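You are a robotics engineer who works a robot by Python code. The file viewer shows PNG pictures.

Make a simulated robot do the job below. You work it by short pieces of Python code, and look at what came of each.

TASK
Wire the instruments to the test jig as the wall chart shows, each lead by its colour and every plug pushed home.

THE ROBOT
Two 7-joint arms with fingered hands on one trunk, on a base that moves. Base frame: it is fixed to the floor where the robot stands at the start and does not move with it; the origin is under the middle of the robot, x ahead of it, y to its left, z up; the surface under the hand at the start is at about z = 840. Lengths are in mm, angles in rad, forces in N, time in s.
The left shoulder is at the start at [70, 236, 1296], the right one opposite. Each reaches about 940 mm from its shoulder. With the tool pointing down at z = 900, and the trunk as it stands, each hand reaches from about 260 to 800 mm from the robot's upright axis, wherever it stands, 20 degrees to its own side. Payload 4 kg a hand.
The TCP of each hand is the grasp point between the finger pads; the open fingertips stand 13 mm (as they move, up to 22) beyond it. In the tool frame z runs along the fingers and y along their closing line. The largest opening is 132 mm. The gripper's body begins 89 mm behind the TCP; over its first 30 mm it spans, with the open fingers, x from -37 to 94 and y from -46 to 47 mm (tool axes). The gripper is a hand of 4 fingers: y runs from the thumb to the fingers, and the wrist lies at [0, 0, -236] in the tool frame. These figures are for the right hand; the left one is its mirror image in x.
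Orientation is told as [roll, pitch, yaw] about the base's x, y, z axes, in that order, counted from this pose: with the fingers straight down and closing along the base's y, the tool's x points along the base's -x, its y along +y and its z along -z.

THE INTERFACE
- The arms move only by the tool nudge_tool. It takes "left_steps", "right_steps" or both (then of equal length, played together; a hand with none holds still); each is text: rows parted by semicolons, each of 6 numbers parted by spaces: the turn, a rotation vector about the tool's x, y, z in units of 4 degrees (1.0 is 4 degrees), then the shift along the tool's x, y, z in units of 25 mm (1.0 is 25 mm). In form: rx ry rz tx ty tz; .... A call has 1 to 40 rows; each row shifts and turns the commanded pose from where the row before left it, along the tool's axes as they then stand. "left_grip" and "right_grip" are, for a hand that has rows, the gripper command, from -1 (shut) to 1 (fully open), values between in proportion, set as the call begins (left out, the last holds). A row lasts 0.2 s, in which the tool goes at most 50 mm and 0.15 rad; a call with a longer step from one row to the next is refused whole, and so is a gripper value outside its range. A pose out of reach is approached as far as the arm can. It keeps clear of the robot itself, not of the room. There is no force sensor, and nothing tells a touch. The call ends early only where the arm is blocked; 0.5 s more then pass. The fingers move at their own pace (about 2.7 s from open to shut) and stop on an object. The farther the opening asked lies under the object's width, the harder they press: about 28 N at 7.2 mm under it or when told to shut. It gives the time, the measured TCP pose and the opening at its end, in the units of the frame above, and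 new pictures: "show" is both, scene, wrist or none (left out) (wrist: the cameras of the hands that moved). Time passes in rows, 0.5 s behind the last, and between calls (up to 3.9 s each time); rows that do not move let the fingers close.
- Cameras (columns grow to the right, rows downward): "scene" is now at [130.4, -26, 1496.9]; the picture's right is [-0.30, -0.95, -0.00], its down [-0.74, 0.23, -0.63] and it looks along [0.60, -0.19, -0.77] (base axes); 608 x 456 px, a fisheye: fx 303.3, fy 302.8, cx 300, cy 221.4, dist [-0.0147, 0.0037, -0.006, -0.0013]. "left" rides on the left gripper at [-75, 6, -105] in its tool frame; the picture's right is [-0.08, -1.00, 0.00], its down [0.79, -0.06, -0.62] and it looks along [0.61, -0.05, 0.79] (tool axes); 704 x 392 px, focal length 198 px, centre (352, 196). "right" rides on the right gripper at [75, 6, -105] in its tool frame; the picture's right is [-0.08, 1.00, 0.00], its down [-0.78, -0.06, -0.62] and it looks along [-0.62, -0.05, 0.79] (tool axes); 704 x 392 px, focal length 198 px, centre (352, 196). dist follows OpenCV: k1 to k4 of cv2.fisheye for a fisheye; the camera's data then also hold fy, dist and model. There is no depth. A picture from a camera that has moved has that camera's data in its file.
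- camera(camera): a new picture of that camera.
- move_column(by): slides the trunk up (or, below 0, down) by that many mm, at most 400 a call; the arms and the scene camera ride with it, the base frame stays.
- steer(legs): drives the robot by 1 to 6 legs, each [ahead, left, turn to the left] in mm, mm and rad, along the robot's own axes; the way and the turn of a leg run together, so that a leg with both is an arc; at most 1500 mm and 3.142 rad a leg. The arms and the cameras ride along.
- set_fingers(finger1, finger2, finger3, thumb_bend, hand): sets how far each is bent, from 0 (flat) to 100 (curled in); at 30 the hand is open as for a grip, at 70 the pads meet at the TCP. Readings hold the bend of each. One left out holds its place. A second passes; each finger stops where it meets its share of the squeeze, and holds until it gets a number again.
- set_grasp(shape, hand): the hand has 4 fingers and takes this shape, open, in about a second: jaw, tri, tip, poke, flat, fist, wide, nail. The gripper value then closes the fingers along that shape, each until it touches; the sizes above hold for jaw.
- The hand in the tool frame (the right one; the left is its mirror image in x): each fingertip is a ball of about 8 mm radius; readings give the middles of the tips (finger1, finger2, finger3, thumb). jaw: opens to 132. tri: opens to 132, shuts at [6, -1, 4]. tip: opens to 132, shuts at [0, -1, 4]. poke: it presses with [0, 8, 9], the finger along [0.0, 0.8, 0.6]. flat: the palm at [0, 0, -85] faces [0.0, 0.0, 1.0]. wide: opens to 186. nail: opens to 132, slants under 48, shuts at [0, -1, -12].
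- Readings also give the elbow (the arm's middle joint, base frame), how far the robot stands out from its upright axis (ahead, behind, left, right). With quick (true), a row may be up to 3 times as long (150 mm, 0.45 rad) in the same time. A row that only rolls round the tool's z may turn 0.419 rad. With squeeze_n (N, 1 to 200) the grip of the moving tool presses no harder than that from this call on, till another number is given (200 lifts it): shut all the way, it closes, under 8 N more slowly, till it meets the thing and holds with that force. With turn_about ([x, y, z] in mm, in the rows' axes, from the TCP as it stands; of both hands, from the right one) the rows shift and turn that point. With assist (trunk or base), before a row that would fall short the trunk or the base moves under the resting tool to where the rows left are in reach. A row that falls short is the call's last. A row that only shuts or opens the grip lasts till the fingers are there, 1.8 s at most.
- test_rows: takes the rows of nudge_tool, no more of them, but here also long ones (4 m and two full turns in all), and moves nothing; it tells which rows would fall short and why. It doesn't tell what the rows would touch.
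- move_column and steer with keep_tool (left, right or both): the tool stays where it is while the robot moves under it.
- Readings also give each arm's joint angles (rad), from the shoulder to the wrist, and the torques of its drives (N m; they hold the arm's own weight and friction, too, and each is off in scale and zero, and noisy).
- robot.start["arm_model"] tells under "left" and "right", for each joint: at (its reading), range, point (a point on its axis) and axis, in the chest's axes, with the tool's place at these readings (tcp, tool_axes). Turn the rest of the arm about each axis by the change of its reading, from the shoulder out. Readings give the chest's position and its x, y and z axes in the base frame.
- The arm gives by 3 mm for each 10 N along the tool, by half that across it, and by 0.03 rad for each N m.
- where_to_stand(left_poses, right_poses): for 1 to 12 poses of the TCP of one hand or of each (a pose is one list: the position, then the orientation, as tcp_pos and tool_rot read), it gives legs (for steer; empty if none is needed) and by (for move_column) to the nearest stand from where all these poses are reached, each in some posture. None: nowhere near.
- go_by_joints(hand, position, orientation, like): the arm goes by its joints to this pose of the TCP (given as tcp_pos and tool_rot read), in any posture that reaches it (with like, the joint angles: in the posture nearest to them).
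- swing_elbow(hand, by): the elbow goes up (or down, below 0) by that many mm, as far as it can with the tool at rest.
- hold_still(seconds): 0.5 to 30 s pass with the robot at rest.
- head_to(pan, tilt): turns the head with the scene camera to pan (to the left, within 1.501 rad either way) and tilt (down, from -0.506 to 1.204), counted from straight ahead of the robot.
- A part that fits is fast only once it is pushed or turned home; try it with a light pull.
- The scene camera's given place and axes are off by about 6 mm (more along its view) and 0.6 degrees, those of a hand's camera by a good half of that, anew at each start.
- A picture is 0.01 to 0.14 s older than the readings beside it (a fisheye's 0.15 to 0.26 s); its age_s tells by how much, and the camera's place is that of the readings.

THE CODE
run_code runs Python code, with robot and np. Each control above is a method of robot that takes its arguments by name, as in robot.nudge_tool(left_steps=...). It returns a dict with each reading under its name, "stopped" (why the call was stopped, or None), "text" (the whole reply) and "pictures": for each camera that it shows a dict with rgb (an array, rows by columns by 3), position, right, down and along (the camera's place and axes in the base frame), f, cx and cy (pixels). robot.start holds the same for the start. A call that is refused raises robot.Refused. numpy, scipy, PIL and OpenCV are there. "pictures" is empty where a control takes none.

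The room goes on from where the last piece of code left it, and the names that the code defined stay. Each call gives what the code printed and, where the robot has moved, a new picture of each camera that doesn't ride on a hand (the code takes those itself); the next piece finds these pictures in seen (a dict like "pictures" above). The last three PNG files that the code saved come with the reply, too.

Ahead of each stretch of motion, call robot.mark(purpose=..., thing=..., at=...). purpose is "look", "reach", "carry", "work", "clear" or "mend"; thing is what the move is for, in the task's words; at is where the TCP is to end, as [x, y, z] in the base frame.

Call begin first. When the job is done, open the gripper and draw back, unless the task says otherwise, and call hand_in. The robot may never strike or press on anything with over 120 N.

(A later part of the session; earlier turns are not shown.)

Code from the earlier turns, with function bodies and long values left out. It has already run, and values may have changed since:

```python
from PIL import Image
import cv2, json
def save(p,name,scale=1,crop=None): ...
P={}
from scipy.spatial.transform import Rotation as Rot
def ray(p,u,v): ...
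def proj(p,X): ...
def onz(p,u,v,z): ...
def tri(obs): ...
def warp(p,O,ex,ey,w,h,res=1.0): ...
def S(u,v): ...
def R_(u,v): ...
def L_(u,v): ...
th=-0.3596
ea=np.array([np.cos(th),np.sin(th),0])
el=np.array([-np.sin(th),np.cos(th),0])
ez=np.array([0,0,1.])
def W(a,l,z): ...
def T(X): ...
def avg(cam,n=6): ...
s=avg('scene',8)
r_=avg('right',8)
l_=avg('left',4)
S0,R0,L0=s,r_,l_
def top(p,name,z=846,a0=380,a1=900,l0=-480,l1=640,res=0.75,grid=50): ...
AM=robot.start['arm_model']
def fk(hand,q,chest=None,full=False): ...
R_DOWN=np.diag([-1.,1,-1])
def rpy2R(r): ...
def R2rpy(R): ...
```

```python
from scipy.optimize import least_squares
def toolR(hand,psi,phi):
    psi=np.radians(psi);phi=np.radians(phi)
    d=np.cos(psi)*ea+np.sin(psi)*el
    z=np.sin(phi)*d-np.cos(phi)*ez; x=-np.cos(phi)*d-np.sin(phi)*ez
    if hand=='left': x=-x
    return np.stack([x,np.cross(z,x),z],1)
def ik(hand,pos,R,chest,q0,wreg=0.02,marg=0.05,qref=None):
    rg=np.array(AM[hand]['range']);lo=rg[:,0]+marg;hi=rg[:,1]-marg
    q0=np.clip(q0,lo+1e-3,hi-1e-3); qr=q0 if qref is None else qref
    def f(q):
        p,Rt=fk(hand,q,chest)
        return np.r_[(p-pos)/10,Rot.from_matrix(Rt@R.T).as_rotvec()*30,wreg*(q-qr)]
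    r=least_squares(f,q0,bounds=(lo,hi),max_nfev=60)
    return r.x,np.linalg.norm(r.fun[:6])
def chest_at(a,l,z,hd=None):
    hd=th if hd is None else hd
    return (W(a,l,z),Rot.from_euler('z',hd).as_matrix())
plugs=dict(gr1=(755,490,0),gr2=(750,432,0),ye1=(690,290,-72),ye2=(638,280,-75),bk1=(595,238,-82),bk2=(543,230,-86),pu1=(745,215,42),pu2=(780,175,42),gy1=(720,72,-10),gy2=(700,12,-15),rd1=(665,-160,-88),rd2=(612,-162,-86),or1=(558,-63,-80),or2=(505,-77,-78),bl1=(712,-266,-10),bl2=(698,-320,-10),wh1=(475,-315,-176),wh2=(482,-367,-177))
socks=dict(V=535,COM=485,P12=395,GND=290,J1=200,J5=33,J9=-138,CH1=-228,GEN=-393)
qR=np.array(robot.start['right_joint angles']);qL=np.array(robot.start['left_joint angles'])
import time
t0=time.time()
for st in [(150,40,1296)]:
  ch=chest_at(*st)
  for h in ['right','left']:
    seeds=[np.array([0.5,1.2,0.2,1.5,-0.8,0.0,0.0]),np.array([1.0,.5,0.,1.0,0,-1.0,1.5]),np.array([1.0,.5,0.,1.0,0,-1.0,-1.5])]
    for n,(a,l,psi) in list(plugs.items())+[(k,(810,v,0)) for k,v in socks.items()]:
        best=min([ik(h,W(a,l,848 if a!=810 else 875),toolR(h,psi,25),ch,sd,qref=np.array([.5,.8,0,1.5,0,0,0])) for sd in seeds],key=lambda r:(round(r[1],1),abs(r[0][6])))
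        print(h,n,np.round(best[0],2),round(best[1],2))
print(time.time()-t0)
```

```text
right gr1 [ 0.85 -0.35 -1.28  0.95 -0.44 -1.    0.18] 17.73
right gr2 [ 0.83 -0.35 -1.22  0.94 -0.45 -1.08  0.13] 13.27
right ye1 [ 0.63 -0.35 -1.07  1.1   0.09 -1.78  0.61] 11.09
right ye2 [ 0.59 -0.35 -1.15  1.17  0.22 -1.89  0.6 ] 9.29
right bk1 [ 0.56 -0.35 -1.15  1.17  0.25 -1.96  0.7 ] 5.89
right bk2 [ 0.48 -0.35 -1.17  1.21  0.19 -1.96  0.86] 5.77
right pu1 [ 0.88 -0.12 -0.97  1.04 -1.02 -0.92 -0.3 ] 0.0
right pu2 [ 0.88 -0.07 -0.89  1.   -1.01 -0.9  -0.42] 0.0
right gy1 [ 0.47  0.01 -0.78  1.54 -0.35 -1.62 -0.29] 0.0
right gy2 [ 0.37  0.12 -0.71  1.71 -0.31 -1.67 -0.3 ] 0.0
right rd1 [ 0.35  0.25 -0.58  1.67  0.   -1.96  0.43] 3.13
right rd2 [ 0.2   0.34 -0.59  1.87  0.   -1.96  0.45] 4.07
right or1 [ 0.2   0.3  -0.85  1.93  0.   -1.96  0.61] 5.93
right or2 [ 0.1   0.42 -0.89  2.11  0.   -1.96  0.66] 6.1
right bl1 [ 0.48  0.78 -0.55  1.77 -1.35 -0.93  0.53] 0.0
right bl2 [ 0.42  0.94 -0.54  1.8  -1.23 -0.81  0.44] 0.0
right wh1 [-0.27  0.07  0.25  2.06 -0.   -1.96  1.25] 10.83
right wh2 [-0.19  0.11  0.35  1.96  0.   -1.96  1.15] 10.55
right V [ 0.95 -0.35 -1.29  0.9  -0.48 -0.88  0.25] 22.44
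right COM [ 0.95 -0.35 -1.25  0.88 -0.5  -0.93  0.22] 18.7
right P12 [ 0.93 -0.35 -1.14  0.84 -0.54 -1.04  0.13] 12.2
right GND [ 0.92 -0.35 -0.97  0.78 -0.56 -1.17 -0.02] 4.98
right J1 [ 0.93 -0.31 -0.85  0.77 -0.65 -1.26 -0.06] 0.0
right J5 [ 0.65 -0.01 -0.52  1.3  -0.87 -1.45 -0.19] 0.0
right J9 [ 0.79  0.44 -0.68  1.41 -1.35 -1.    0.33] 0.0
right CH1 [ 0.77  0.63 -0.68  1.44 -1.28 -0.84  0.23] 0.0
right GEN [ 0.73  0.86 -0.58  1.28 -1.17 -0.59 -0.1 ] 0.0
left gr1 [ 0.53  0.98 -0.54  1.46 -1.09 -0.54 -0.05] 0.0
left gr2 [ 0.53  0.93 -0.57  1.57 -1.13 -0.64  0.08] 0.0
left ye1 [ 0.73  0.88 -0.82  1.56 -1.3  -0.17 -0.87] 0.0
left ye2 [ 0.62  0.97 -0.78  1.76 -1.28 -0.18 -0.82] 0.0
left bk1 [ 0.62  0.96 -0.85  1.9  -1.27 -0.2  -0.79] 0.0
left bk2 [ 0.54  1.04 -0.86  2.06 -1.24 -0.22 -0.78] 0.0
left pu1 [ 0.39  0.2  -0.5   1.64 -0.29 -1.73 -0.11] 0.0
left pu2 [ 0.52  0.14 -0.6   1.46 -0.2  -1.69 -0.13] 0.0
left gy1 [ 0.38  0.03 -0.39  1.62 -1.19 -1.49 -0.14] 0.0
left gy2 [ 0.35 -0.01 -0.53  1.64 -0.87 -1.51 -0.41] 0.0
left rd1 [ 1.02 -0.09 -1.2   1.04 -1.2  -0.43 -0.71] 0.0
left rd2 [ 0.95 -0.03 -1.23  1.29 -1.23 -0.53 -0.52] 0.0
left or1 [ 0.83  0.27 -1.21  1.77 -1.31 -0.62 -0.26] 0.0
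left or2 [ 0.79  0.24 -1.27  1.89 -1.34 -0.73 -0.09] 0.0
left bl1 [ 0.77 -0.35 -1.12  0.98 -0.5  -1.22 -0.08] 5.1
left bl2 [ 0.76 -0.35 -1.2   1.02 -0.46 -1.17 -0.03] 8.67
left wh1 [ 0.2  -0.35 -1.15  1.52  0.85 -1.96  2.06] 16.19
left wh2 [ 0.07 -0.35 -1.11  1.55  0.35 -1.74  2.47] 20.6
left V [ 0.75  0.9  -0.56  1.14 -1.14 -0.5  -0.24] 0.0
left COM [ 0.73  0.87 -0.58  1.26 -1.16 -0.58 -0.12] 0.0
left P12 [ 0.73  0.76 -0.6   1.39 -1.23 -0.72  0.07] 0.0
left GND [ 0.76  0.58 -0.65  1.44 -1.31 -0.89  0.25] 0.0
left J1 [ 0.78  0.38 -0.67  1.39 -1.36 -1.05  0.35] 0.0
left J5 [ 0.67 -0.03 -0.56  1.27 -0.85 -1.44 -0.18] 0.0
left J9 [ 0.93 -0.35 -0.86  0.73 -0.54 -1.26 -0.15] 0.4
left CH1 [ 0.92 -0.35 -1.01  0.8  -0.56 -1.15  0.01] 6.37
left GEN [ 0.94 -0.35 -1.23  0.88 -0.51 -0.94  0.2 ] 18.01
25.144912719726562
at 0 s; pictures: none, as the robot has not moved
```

```python
def reach(h,a,l,z,psi,phi,ch):
    seeds=[np.array([0.5,1.0,-0.6,1.5,-0.8,-1.0,0.0]),np.array([0.3,1.5,0.3,1.8,-1,0,1.0])]
    best=None
    for sd in seeds:
        r=ik(h,W(a,l,z),toolR(h,psi,phi),ch,sd,qref=np.array([.5,.8,0,1.5,0,0,0]),marg=0.08)
        if best is None or r[1]<best[1]: best=r
        if best[1]<0.3: break
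    return best
t0=time.time()
for st in [(170,40,1400),(220,40,1440),(200,40,1350)]:
  ch=chest_at(*st); print(st)
  for h in ['right','left']:
    out=[]
    for n,(a,l,psi) in list(plugs.items())+[(k,(812,v,0)) for k,v in socks.items()]:
        if h=='right' and l>300 or h=='left' and l<-250: continue
        b=reach(h,a,l,848 if a!=812 else 875,psi,22,ch)
        out.append(n+(':ok' if b[1]<0.3 else ':%.1f'%b[1]))
    print(' ',h,' '.join(out))
print(time.time()-t0)
```

```text
(170, 40, 1400)
  right ye1:11.4 ye2:9.5 bk1:6.0 bk2:4.4 pu1:ok pu2:ok gy1:ok gy2:ok rd1:ok rd2:ok or1:ok or2:ok bl1:ok bl2:ok wh1:3.4 wh2:3.1 GND:6.7 J1:1.0 J5:ok J9:ok CH1:ok GEN:ok
  left gr1:ok gr2:ok ye1:ok ye2:ok bk1:ok bk2:ok pu1:ok pu2:ok gy1:ok gy2:ok rd1:ok rd2:ok or1:ok or2:ok V:ok COM:ok P12:ok GND:ok J1:ok J5:ok J9:2.2 CH1:8.1
(220, 40, 1440)
  right ye1:10.5 ye2:8.8 bk1:5.3 bk2:3.8 pu1:ok pu2:ok gy1:ok gy2:ok rd1:ok rd2:ok or1:ok or2:ok bl1:ok bl2:ok wh1:ok wh2:ok GND:5.6 J1:ok J5:ok J9:ok CH1:ok GEN:ok
  left gr1:ok gr2:ok ye1:ok ye2:ok bk1:ok bk2:ok pu1:ok pu2:ok gy1:ok gy2:ok rd1:ok rd2:ok or1:ok or2:ok V:ok COM:ok P12:ok GND:ok J1:ok J5:ok J9:1.0 CH1:7.0
(200, 40, 1350)
  right ye1:10.2 ye2:8.4 bk1:4.8 bk2:3.8 pu1:ok pu2:ok gy1:ok gy2:ok rd1:1.1 rd2:1.5 or1:3.2 or2:3.1 bl1:ok bl2:ok wh1:6.2 wh2:6.1 GND:4.9 J1:ok J5:ok J9:ok CH1:ok GEN:ok
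  left gr1:ok gr2:ok ye1:ok ye2:ok bk1:ok bk2:ok pu1:ok pu2:ok gy1:ok gy2:ok rd1:ok rd2:ok or1:ok or2:ok V:ok COM:ok P12:ok GND:ok J1:ok J5:ok J9:ok CH1:6.3
46.66034173965454
at 0 s; pictures: none, as the robot has not moved
```

```python
robot.mark(purpose="reach",thing="white lead's plug",at=[377,-407,1105])
r=robot.set_grasp(shape='tip',hand='right')
print(r['text'])
p=avg('right',3);save(p,'r.png',2)
p=avg('left',3);save(p,'l.png',4,(500,80,704,280))
p=avg('scene',4);save(p,'s.png',6,(380,100,540,260))
```

```text
time_s: 0.9
left_tcp_pos: [407.4, 57.1, 1220.8]
left_tool_rot: [0.001, 0.002, 0.0]
left_opening: 131.7
left_shape: jaw
left_bend: [30.0, 30.0, 30.0, 30.0]
left_fingertips: [[-22.7, 74.6, 4.3], [0.2, 73.9, 5.4], [22.7, 74.3, 5.3], [0.4, -76.1, 4.2]]
left_joint angles: [2.358, 0.387, -1.714, 1.988, -1.417, 0.728, -1.538]
left_joint torques: [12.98, 1.25, 7.8, -4.26, 0.15, -0.06, -0.1]
left_elbow: [307.7, 334.4, 1529.3]
right_tcp_pos: [376.8, -407.0, 1104.7]
right_tool_rot: [0.002, 0.002, -0.001]
right_opening: 131.9
right_shape: tip
right_bend: [4.0, 30.0, 4.0, 25.0]
right_fingertips: [[23.9, 100.1, -9.6], [0.3, 74.4, 5.1], [-22.9, 100.3, -9.7], [-0.1, -76.4, 4.4]]
right_joint angles: [-0.115, 2.068, 0.227, 2.232, -1.319, 0.442, 0.805]
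right_joint torques: [9.4, 11.05, 6.6, -4.07, -0.13, 0.0, -0.04]
right_elbow: [121.0, -536.0, 1461.8]
trunk travel left (down, up): [-775.0, 165.0]
robot x, y, heading: [2.0, -2.3, 0.005]
stands out: [507.0, 288.0, 400.0, 624.0]
chest position: [4.2, -2.5, 1296.0]
chest axes: [[1.0, 0.0, -0.0026], [0.0, 1.0, 0.0013], [0.0026, -0.0013, 1.0]]
head pan, tilt: [-0.307, 0.881]
at 1 s; pictures: scene, r.png, l.png, s.png
```

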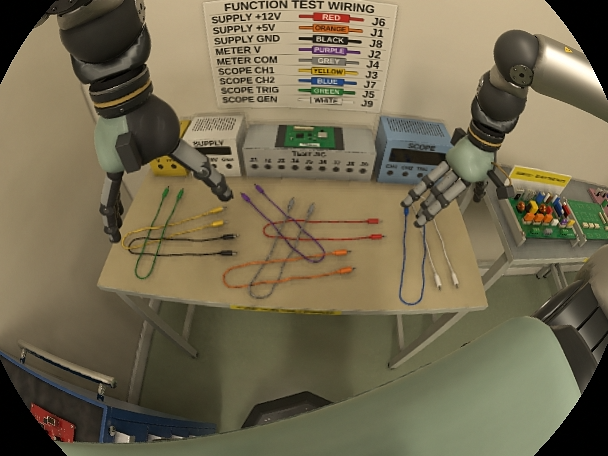

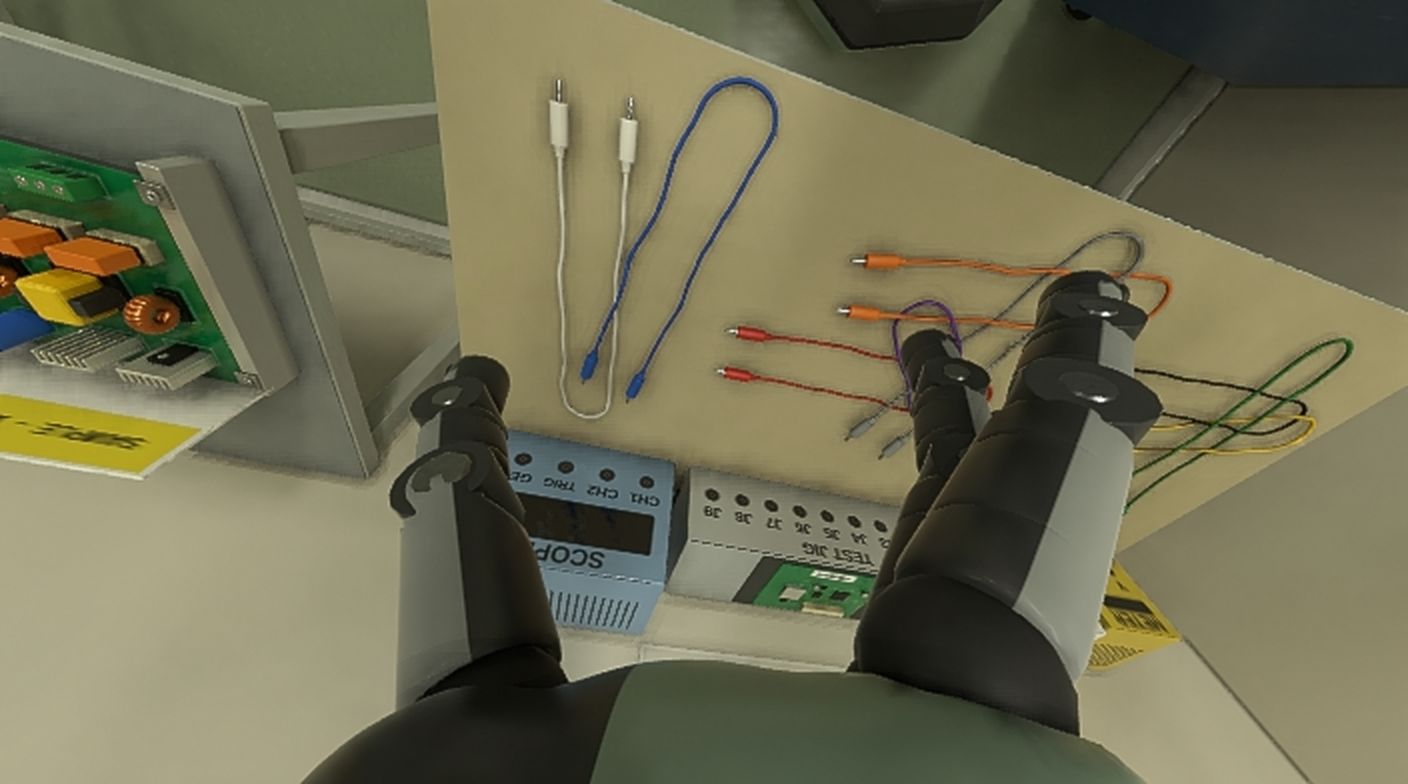

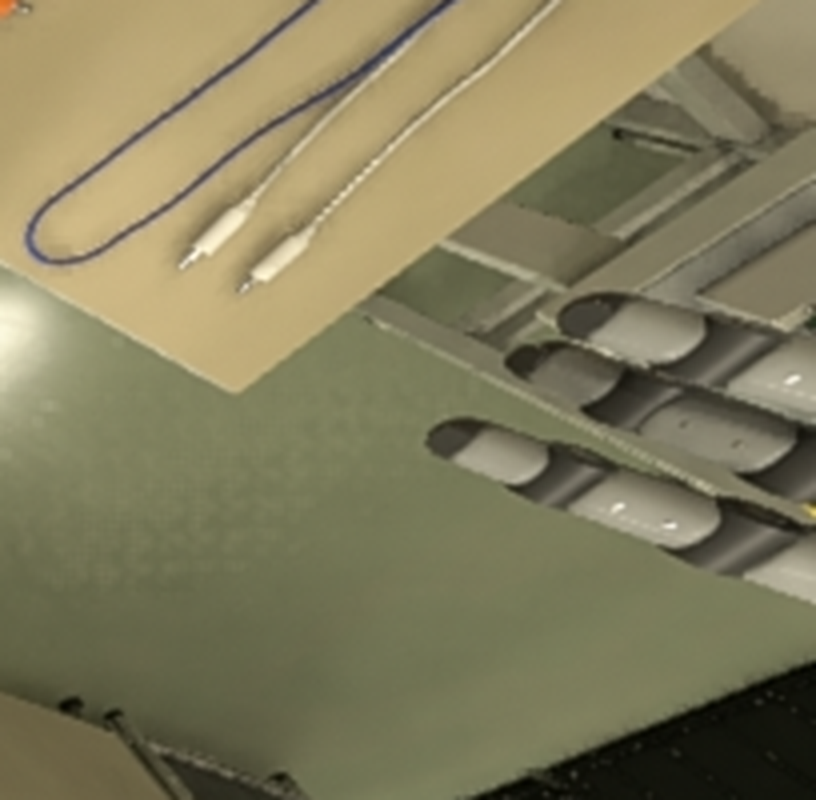

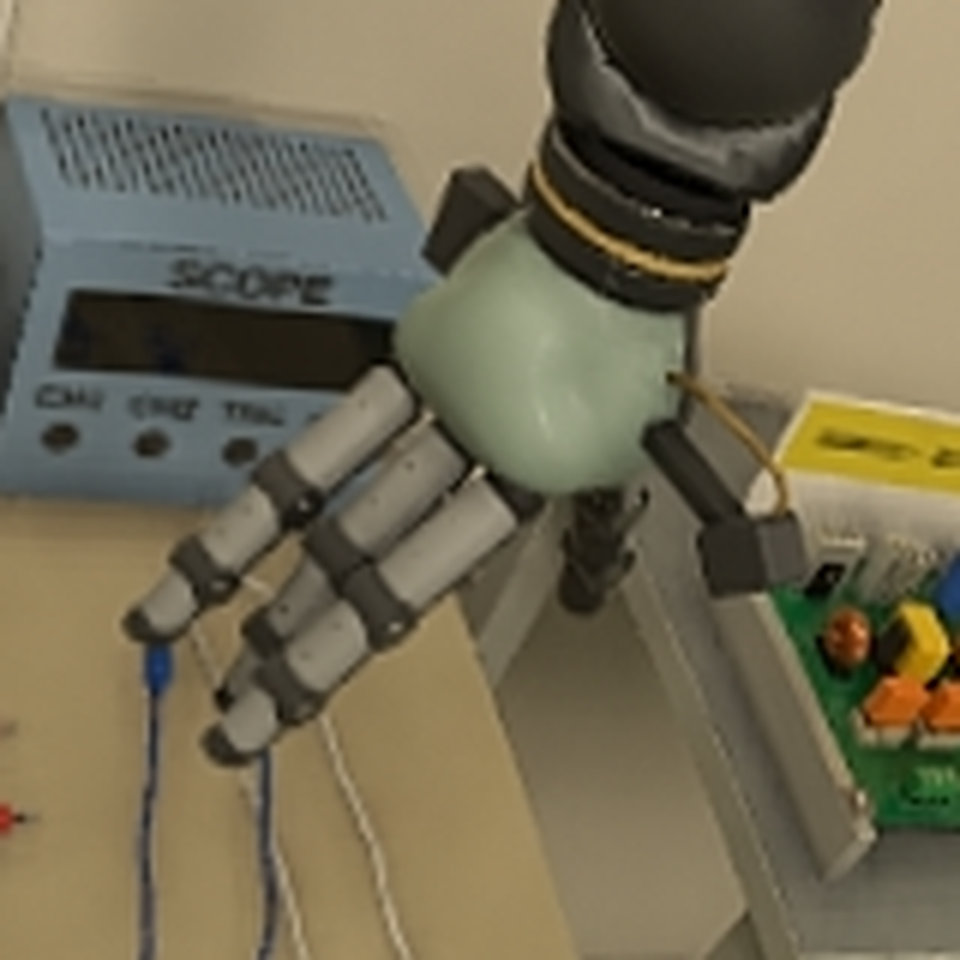

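```python
def toolR(hand,psi,phi,rho=0,pitch=0):
    # psi: plug heading in bench frame, phi: lean, rho: roll about plug axis (finger side up), pitch: plug nose up
    psi=np.radians(psi);phi=np.radians(phi)
    d=np.cos(psi)*ea+np.sin(psi)*el
    z=np.sin(phi)*d-np.cos(phi)*ez; x=-np.cos(phi)*d-np.sin(phi)*ez
    if hand=='left': x=-x
    R=np.stack([x,np.cross(z,x),z],1)
    R=Rot.from_rotvec(d*np.radians(rho)*(1 if hand=='right' else -1)).as_matrix()@R
    return Rot.from_rotvec(np.cross(d,ez)*np.radians(pitch)).as_matrix()@R
def reach(h,a,l,z,psi,phi,ch,rho=4):
    seeds=[np.array([0.5,1.0,-0.6,1.5,-0.8,-1.0,0.0]),np.array([0.3,1.5,0.3,1.8,-1,0,1.0])]
    best=None
    for sd in seeds:
        r=ik(h,W(a,l,z),toolR(h,psi,phi,rho),ch,sd,qref=np.array([.5,.8,0,1.5,0,0,0]),marg=0.06)
        if best is None or r[1]<best[1]: best=r
        if best[1]<0.3: break
    return best
t0=time.time()
for st in [(200,40,1455),(150,40,1455),(200,-170,1455),(230,-170,1350)]:
  ch=chest_at(*st); print(st)
  for h in ['right','left']:
    out=[]
    for n,(a,l,psi) in list(plugs.items())+[(k,(812,v,0)) for k,v in {**socks,'TRIG':-338}.items()]:
        if h=='right' and l>150 or h=='left' and l<-350 or h=='left' and n[:2]=='wh': continue
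        b=reach(h,a,l,848 if a!=812 else 875,psi,27,ch,4 if a!=812 else 8)
        out.append(n+(':ok' if b[1]<0.3 else ':%.1f'%b[1]))
    print(' ',h,' '.join(out))
print(time.time()-t0)
```

```text
(200, 40, 1455)
  right gy1:ok gy2:ok rd1:ok rd2:ok or1:ok or2:ok bl1:ok bl2:ok wh1:ok wh2:ok J5:ok J9:ok CH1:ok GEN:ok TRIG:ok
  left gr1:ok gr2:ok ye1:ok ye2:ok bk1:ok bk2:ok pu1:ok pu2:ok gy1:ok gy2:ok rd1:ok rd2:ok or1:ok or2:ok bl1:5.2 bl2:8.9 V:ok COM:ok P12:ok GND:ok J1:ok J5:ok J9:ok CH1:5.4 TRIG:13.2
(150, 40, 1455)
  right gy1:ok gy2:ok rd1:ok rd2:ok or1:ok or2:ok bl1:ok bl2:ok wh1:0.3 wh2:ok J5:ok J9:ok CH1:ok GEN:ok TRIG:ok
  left gr1:ok gr2:ok ye1:ok ye2:ok bk1:ok bk2:ok pu1:ok pu2:ok gy1:ok gy2:ok rd1:ok rd2:ok or1:ok or2:ok bl1:6.9 bl2:10.4 V:ok COM:ok P12:ok GND:ok J1:ok J5:ok J9:2.3 CH1:7.7 TRIG:15.2
(200, -170, 1455)
  right gy1:3.1 gy2:ok rd1:ok rd2:ok or1:ok or2:ok bl1:ok bl2:ok wh1:1.2 wh2:1.3 J5:1.0 J9:ok CH1:ok GEN:ok TRIG:ok
  left gr1:ok gr2:ok ye1:ok ye2:ok bk1:ok bk2:ok pu1:ok pu2:ok gy1:ok gy2:ok rd1:ok rd2:ok or1:ok or2:ok bl1:ok bl2:ok V:4.4 COM:1.6 P12:ok GND:ok J1:ok J5:ok J9:ok CH1:ok TRIG:ok
(230, -170, 1350)
  right gy1:ok gy2:ok rd1:2.8 rd2:4.3 or1:4.2 or2:5.7 bl1:ok bl2:ok wh1:7.8 wh2:7.8 J5:ok J9:ok CH1:ok GEN:ok TRIG:ok
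  left gr1:ok gr2:ok ye1:ok ye2:ok bk1:ok bk2:ok pu1:ok pu2:ok gy1:ok gy2:ok rd1:ok rd2:ok or1:ok or2:ok bl1:ok bl2:ok V:ok COM:ok P12:ok GND:ok J1:ok J5:ok J9:ok CH1:ok TRIG:ok
48.71760559082031
at 1 s; pictures: none, as the robot has not moved
```

```python
robot.mark(purpose="reach",thing="leads on the bench",at=[410,-546,1255])
r=robot.move_column(by=150)
r=robot.steer(legs=[[205,3,-0.36]])
print(r['text'])
r=robot.head_to(pan=0.0,tilt=0.95)
ST=r
S1=avg('scene',6);R1=avg('right',6);L1=avg('left',4)
save(S1,'s.png',2.5);save(R1,'r.png',2);save(L1,'l.png',2)
```

```text
time_s: 5.8
left_tcp_pos: [606.2, -123.3, 1370.5]
left_tool_rot: [0.003, 0.004, -0.356]
left_opening: 131.7
left_shape: jaw
left_bend: [30.0, 30.0, 30.0, 30.0]
left_fingertips: [[-22.7, 74.6, 4.3], [0.2, 73.9, 5.4], [22.7, 74.3, 5.3], [0.4, -76.1, 4.2]]
left_joint angles: [2.361, 0.386, -1.714, 1.986, -1.417, 0.733, -1.538]
left_joint torques: [13.63, 1.84, 8.14, -4.31, 0.14, 0.03, -0.07]
left_elbow: [606.6, 176.1, 1677.7]
right_tcp_pos: [415.7, -546.0, 1253.4]
right_tool_rot: [0.002, 0.004, -0.359]
right_opening: 131.8
right_shape: tip
right_bend: [2.0, 30.0, 2.0, 30.0]
right_fingertips: [[22.9, 101.5, -12.4], [0.3, 74.4, 5.1], [-23.3, 101.5, -12.0], [-0.1, -76.4, 4.4]]
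right_joint angles: [-0.11, 2.072, 0.229, 2.234, -1.321, 0.447, 0.806]
right_joint torques: [9.32, 11.18, 6.35, -3.89, -0.2, -0.03, -0.03]
right_elbow: [127.2, -577.8, 1613.5]
trunk travel left (down, up): [-923.0, 17.0]
robot x, y, heading: [203.6, -33.7, -0.358]
stands out: [510.0, 288.0, 399.0, 624.0]
chest position: [208.5, -37.9, 1445.0]
chest axes: [[0.937, -0.3492, -0.0041], [0.3492, 0.937, 0.0015], [0.0033, -0.0028, 1.0]]
head pan, tilt: [-0.307, 0.881]
at 7 s; pictures: scene, s.png, r.png, l.png
```

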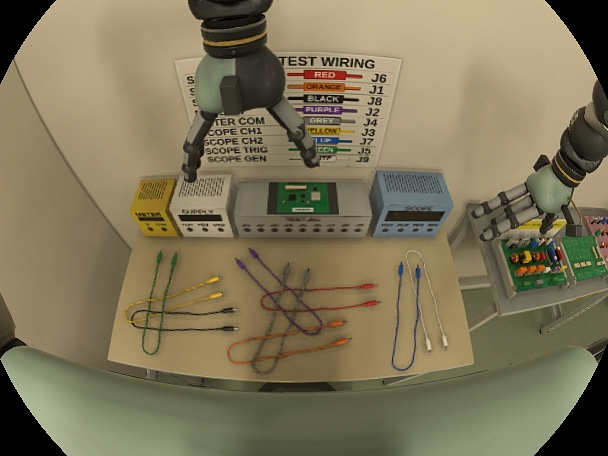

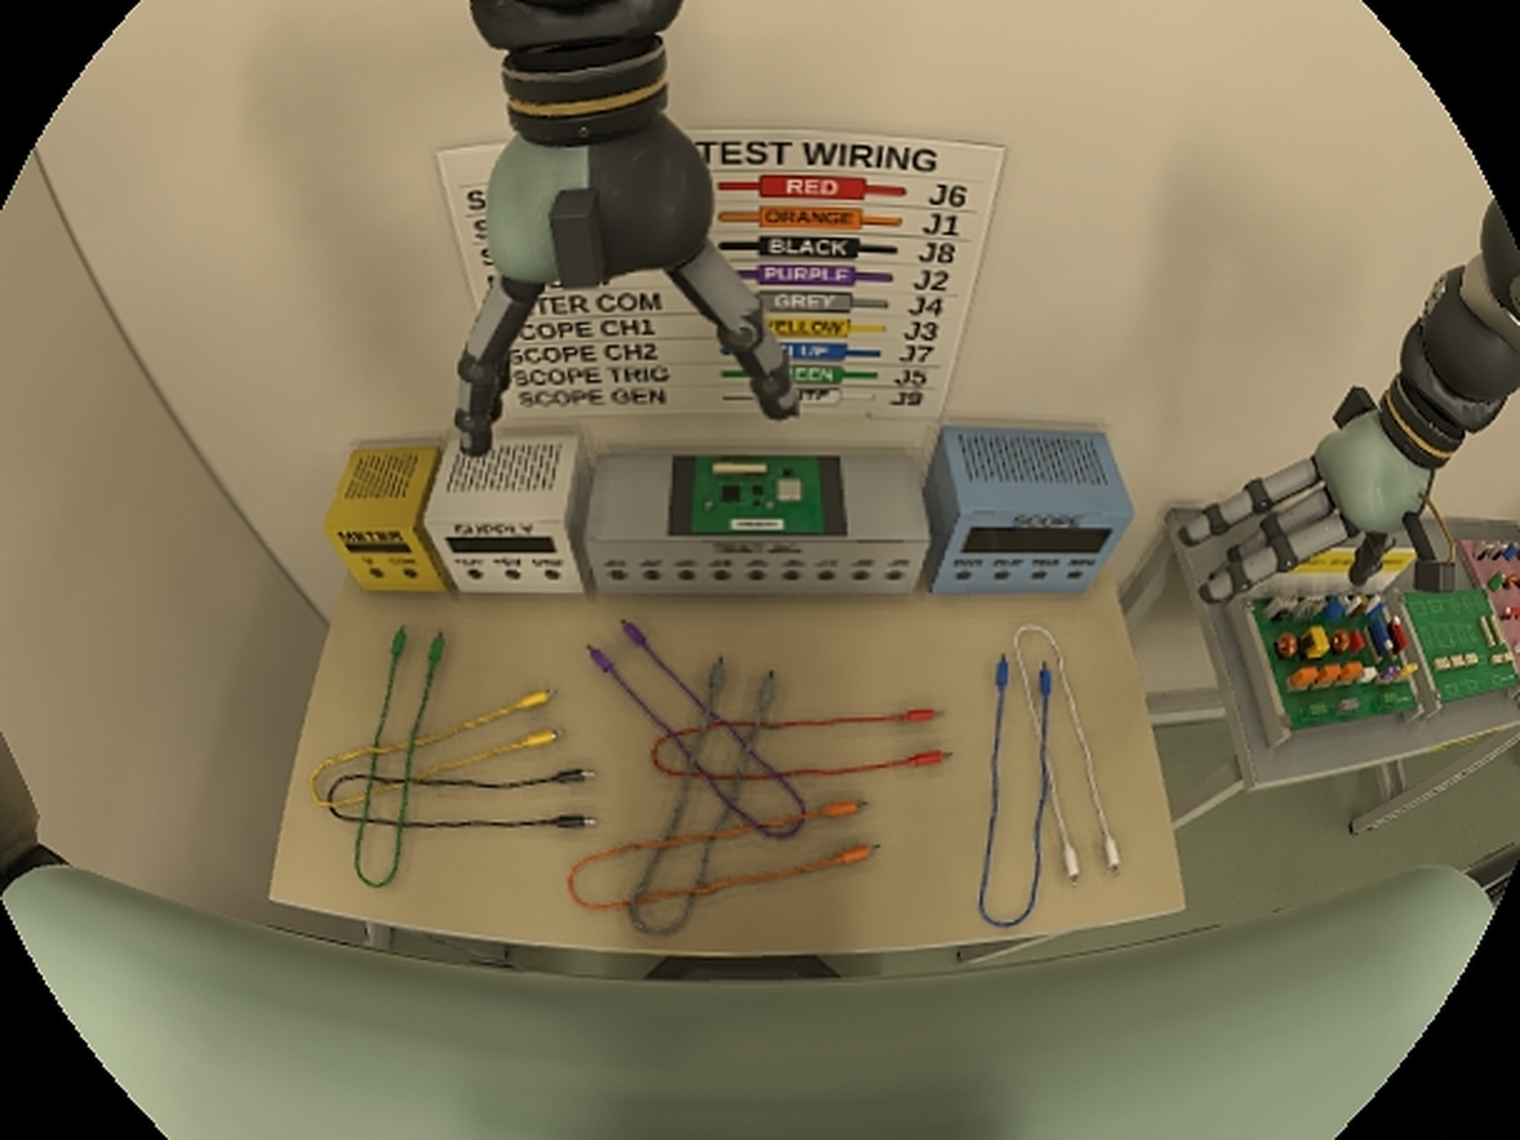

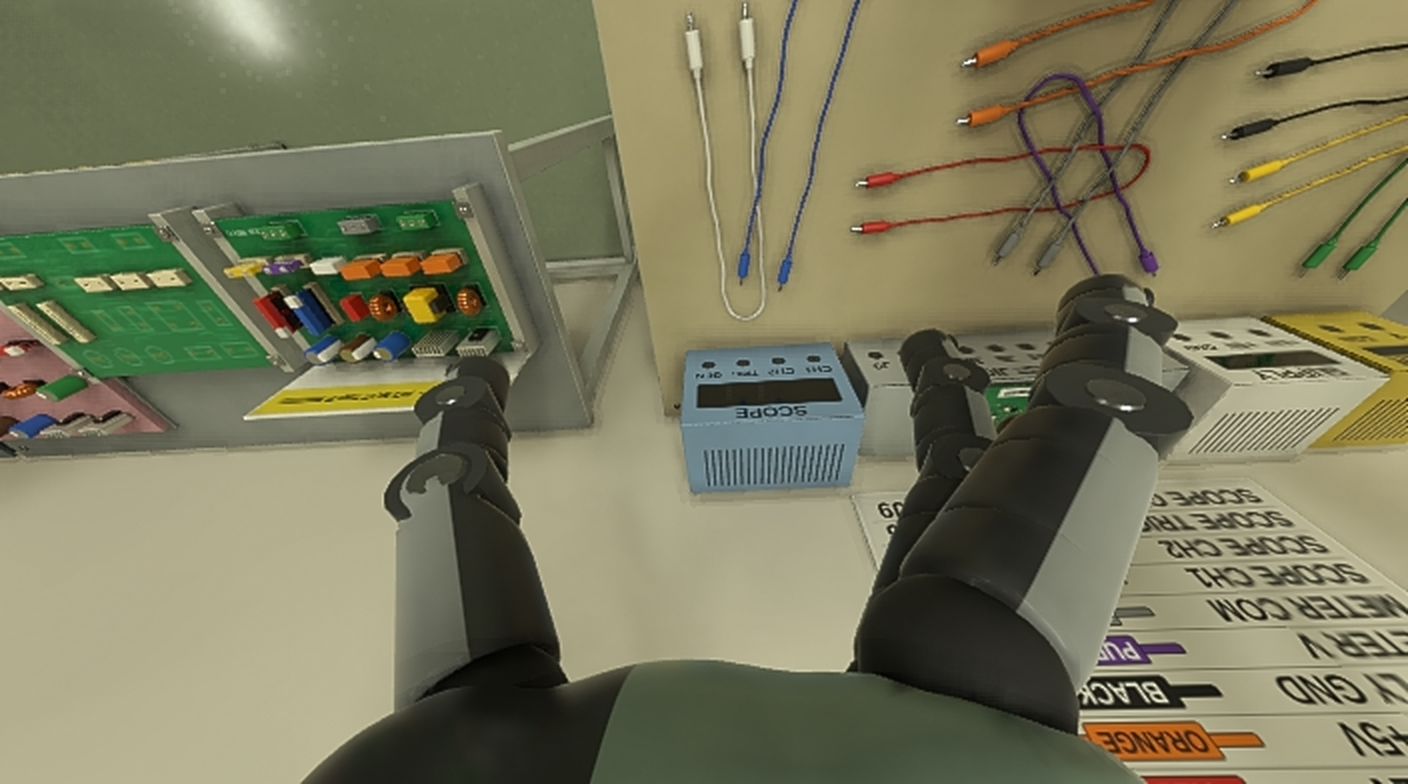

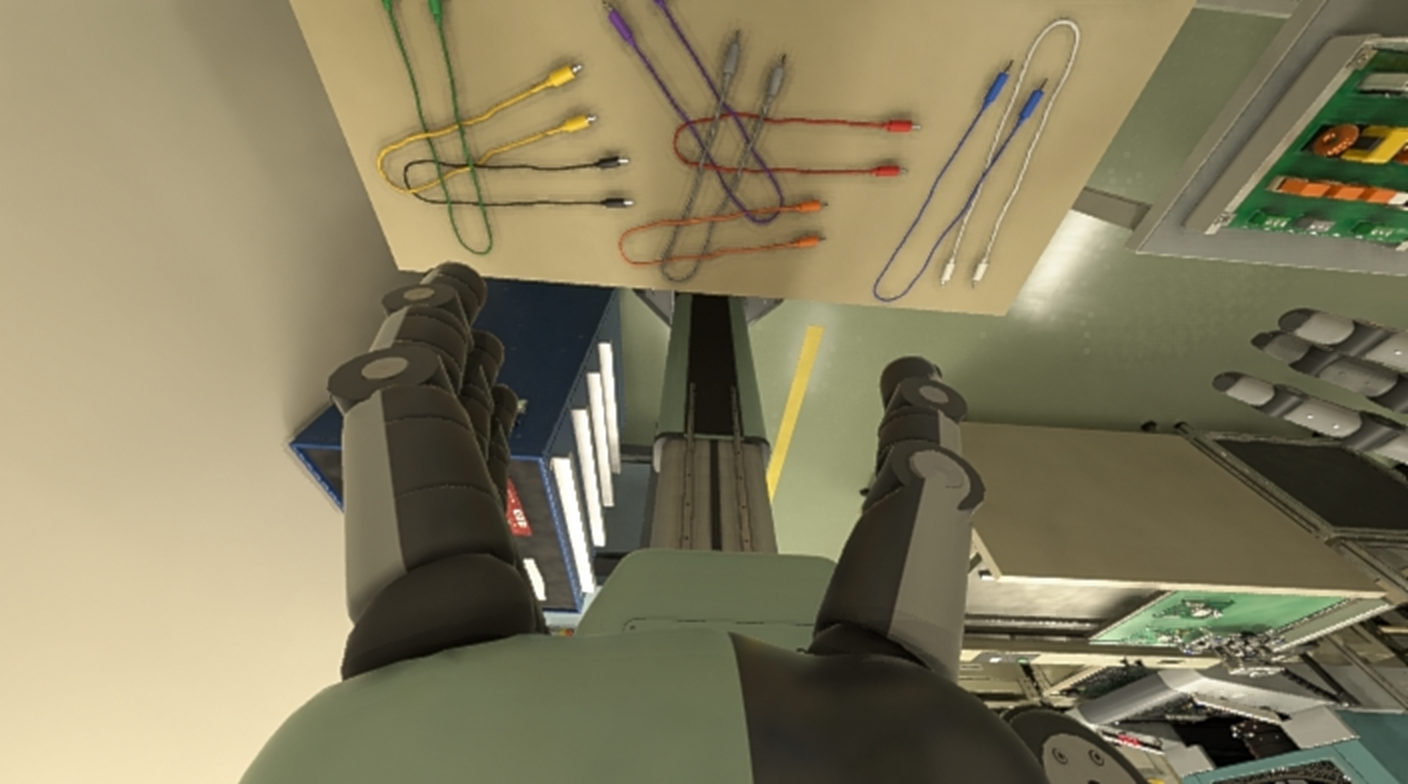

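```python
top(S1,'t1.png');top(L1,'t2.png')
def panel(p,name=None,a=838,l0=-450,l1=600,z0=830,z1=1000,res=0.7):
    im=warp(p,W(a,l1,z1),-el,-ez,l1-l0,z1-z0,res).copy()
    if name: Image.fromarray(im).save(name)
    return im
Image.fromarray(np.vstack([panel(p) for p in [S0,S1,R0,R1]])).save('p.png')
```

```text
at 7 s; pictures: t1.png, t2.png, p.png
```

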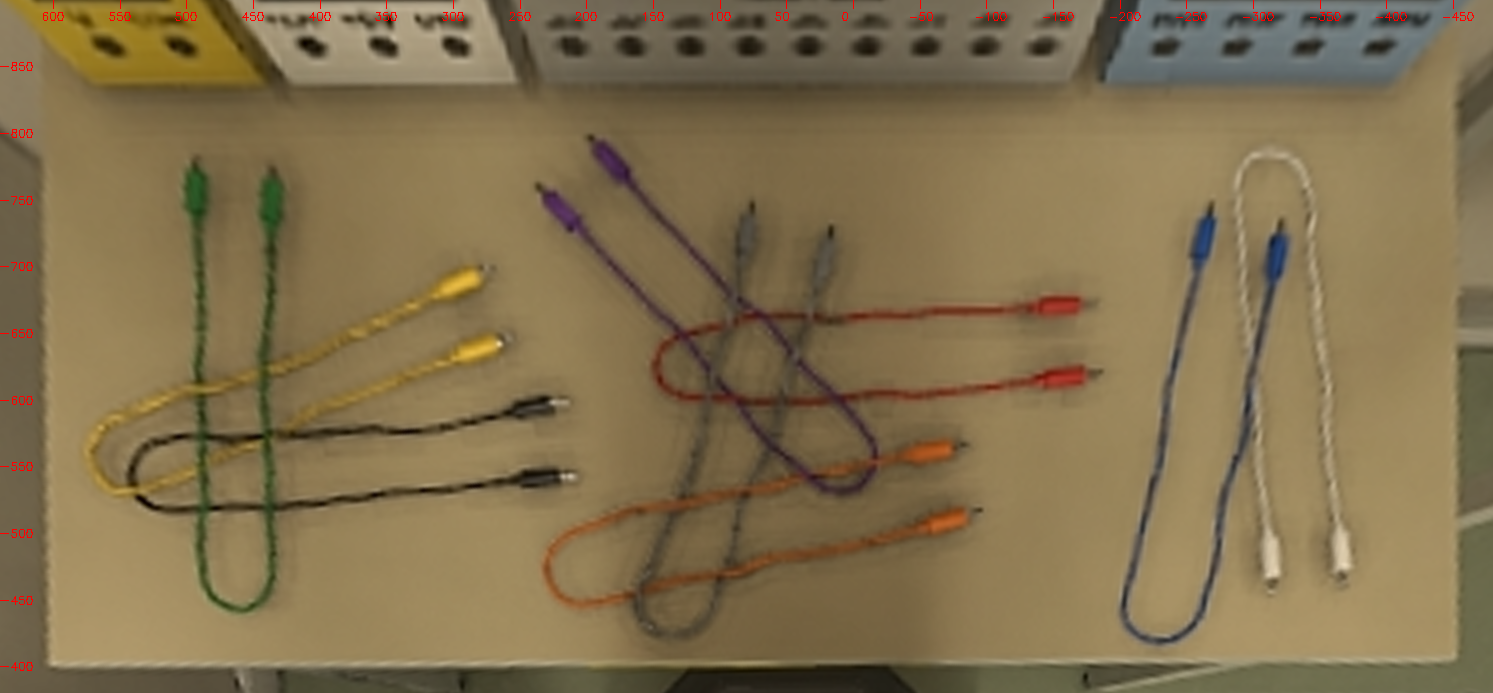

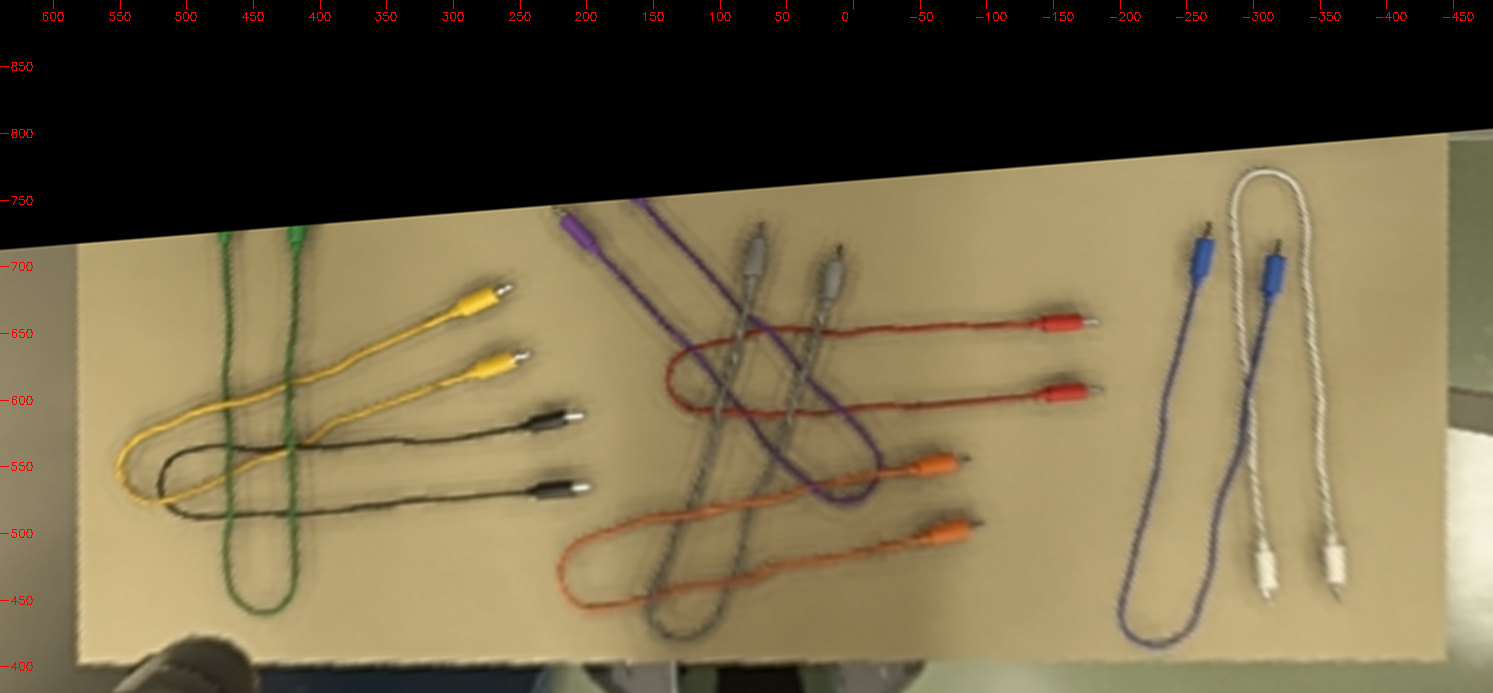

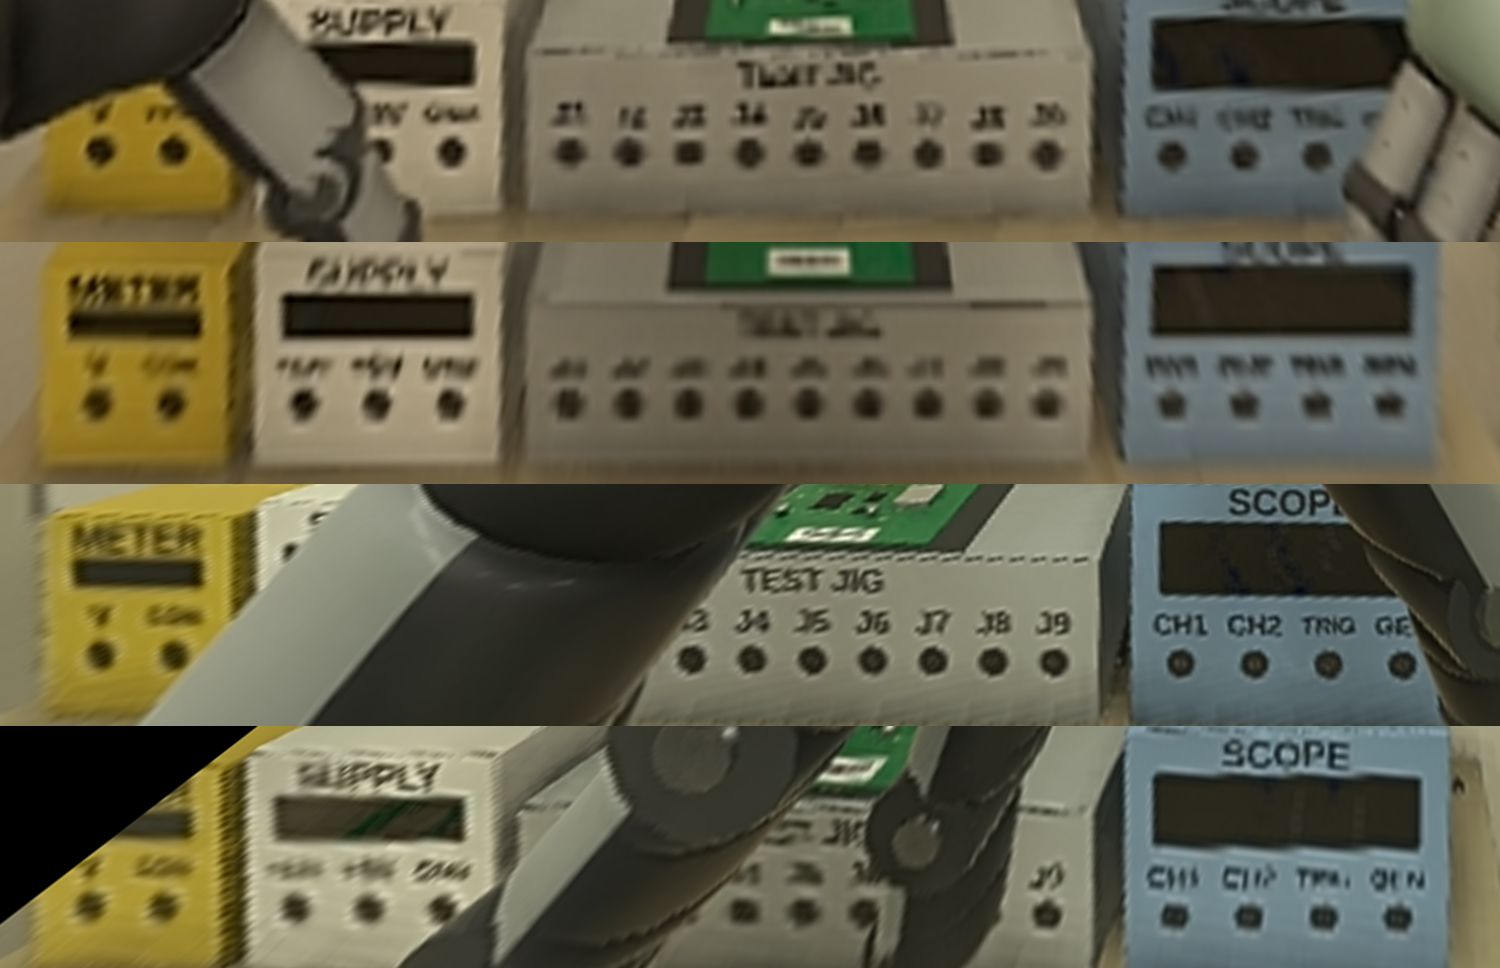

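```python
from scipy import ndimage as ndi
SN=['V','COM','P12','P5','GND']+['J%d'%i for i in range(1,10)]+['CH1','CH2','TRIG','GEN']
SL=dict(zip(SN,[531,479,388,336,284]+[202-42*i for i in range(9)]+[-221,-273,-325,-377]))
def find_socket(p,l,z=880,a=836,win=17,dbg=None,it=3):
    res=0.4
    for k in range(it):
        im=warp(p,W(a,l+win,z+win),-el,-ez,2*win,2*win,res).astype(float).sum(2)
        n=im.shape[0];j,i=np.mgrid[:n,:n];rr=np.hypot(i*res-win,j*res-win)
        bg=np.percentile(im[rr<win],75);dk=np.percentile(im[rr<win],5)
        w=np.clip((bg-(bg-dk)*0.3-im)/((bg-dk)*0.4),0,1)*(rr<(win if k==0 else 13))
        m=ndi.binary_fill_holes(w>0.5);lab,nn=ndi.label(m)
        sz=ndi.sum(m*np.exp(-rr**2/200),lab,range(1,nn+1));m=lab==1+np.argmax(sz)
        w=np.where(ndi.binary_erosion(m,iterations=3),1,w*ndi.binary_dilation(m,iterations=3))
        l=l+win-(w*i).sum()/w.sum()*res; z=z+win-(w*j).sum()/w.sum()*res
    if dbg is not None: dbg.append(warp(p,W(a,l+win,z+win),-el,-ez,2*win,2*win,res))
    return proj(p,W(a,l,z)),(l,z,2*np.sqrt(w.sum()/np.pi)*res)
def find_plug(p,a,l,z=846.5,win=30,dbg=None):
    res=0.5
    for k in range(3):
        rgb=warp(p,W(a+win,l+win,z),-el,-ea,2*win,2*win,res); im=rgb.astype(float)
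        bg=np.median(im.reshape(-1,3),0)
        c=im/(im.sum(2,keepdims=True)+20)-bg/(bg.sum()+20)
        d=np.linalg.norm(c,axis=2)*3+np.maximum(0,np.abs(np.log((im.sum(2)+10)/(bg.sum()+10)))-0.15)*0.5
        d=ndi.gaussian_filter(d,1.5)
        m=ndi.binary_fill_holes(d>0.5*np.percentile(d,96))
        m=cv2.morphologyEx(m.astype(np.uint8),cv2.MORPH_OPEN,cv2.getStructuringElement(cv2.MORPH_ELLIPSE,(19,19)))>0
        lab,nn=ndi.label(m)
        if nn==0: return None
        n=im.shape[0];j,i=np.mgrid[:n,:n];rr=np.hypot(i*res-win,j*res-win)
        m=lab==1+np.argmax(ndi.sum(np.exp(-rr**2/400),lab,range(1,nn+1)))
        l=l+win-i[m].mean()*res;a=a+win-j[m].mean()*res
    if dbg is not None:
        rgb=rgb.copy();rgb[m^ndi.binary_erosion(m)]=(0,255,255);dbg.append(rgb)
    return proj(p,W(a,l,z)),(a,l)
IM=dict(S0=S0,S1=S1,R0=R0,R1=R1,L0=L0,L1=L1)
vis=dict(S0='gr1 gr2 ye1 ye2 bk1 bk2 pu1 pu2 rd1 rd2 or1 or2 bl1 wh1 wh2',S1='gr1 gr2 ye1 ye2 bk1 bk2 pu1 pu2 rd1 rd2 or1 or2 bl1 bl2 wh1 wh2',
 R0='gr1 gr2 bk2 rd1 rd2 or1 or2 bl1 bl2 wh1 wh2',R1='gr1 gr2 ye1 ye2 bk1 bk2 pu1 rd1 rd2 or1 or2 bl1 bl2 wh1 wh2',L0='rd2 or1 or2 bl2 wh1 wh2',L1='ye1 ye2 bk1 bk2 pu1 rd1 rd2 or1 or2 bl1 bl2 wh1 wh2')
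svis=dict(S0='V COM GND J1 J2 J3 J4 J5 J6 J7 J8 J9 CH1 CH2 TRIG',S1=' '.join(SN),R0='V J4 J5 J6 J7 J8 J9 CH1 CH2 TRIG',R1='V COM P12 P5 J4 J5 J9 CH1 CH2 TRIG GEN')
OBS=[];rows=[]
for k,p in IM.items():
    dbg=[]
    for n in vis[k].split():
        r=find_plug(p,plugs[n][0],plugs[n][1],dbg=dbg)
        if r: OBS.append((k,n,r[0],1.0))
    rows.append(np.hstack(dbg+[np.zeros((120,120*(16-len(dbg)),3),np.uint8)]))
Image.fromarray(np.vstack(rows)).save('d1.png');rows=[]
for k in svis:
    dbg=[]
    for n in svis[k].split():
        r=find_socket(IM[k],SL[n],z=886 if k[0]=='S' else 875,dbg=dbg); OBS.append((k,n,r[0],2.0))
    rows.append(np.hstack(dbg+[np.zeros((85,85*(18-len(dbg)),3),np.uint8)]))
Image.fromarray(np.vstack(rows)).save('d2.png')
```

```text
at 7 s; pictures: d1.png, d2.png
```

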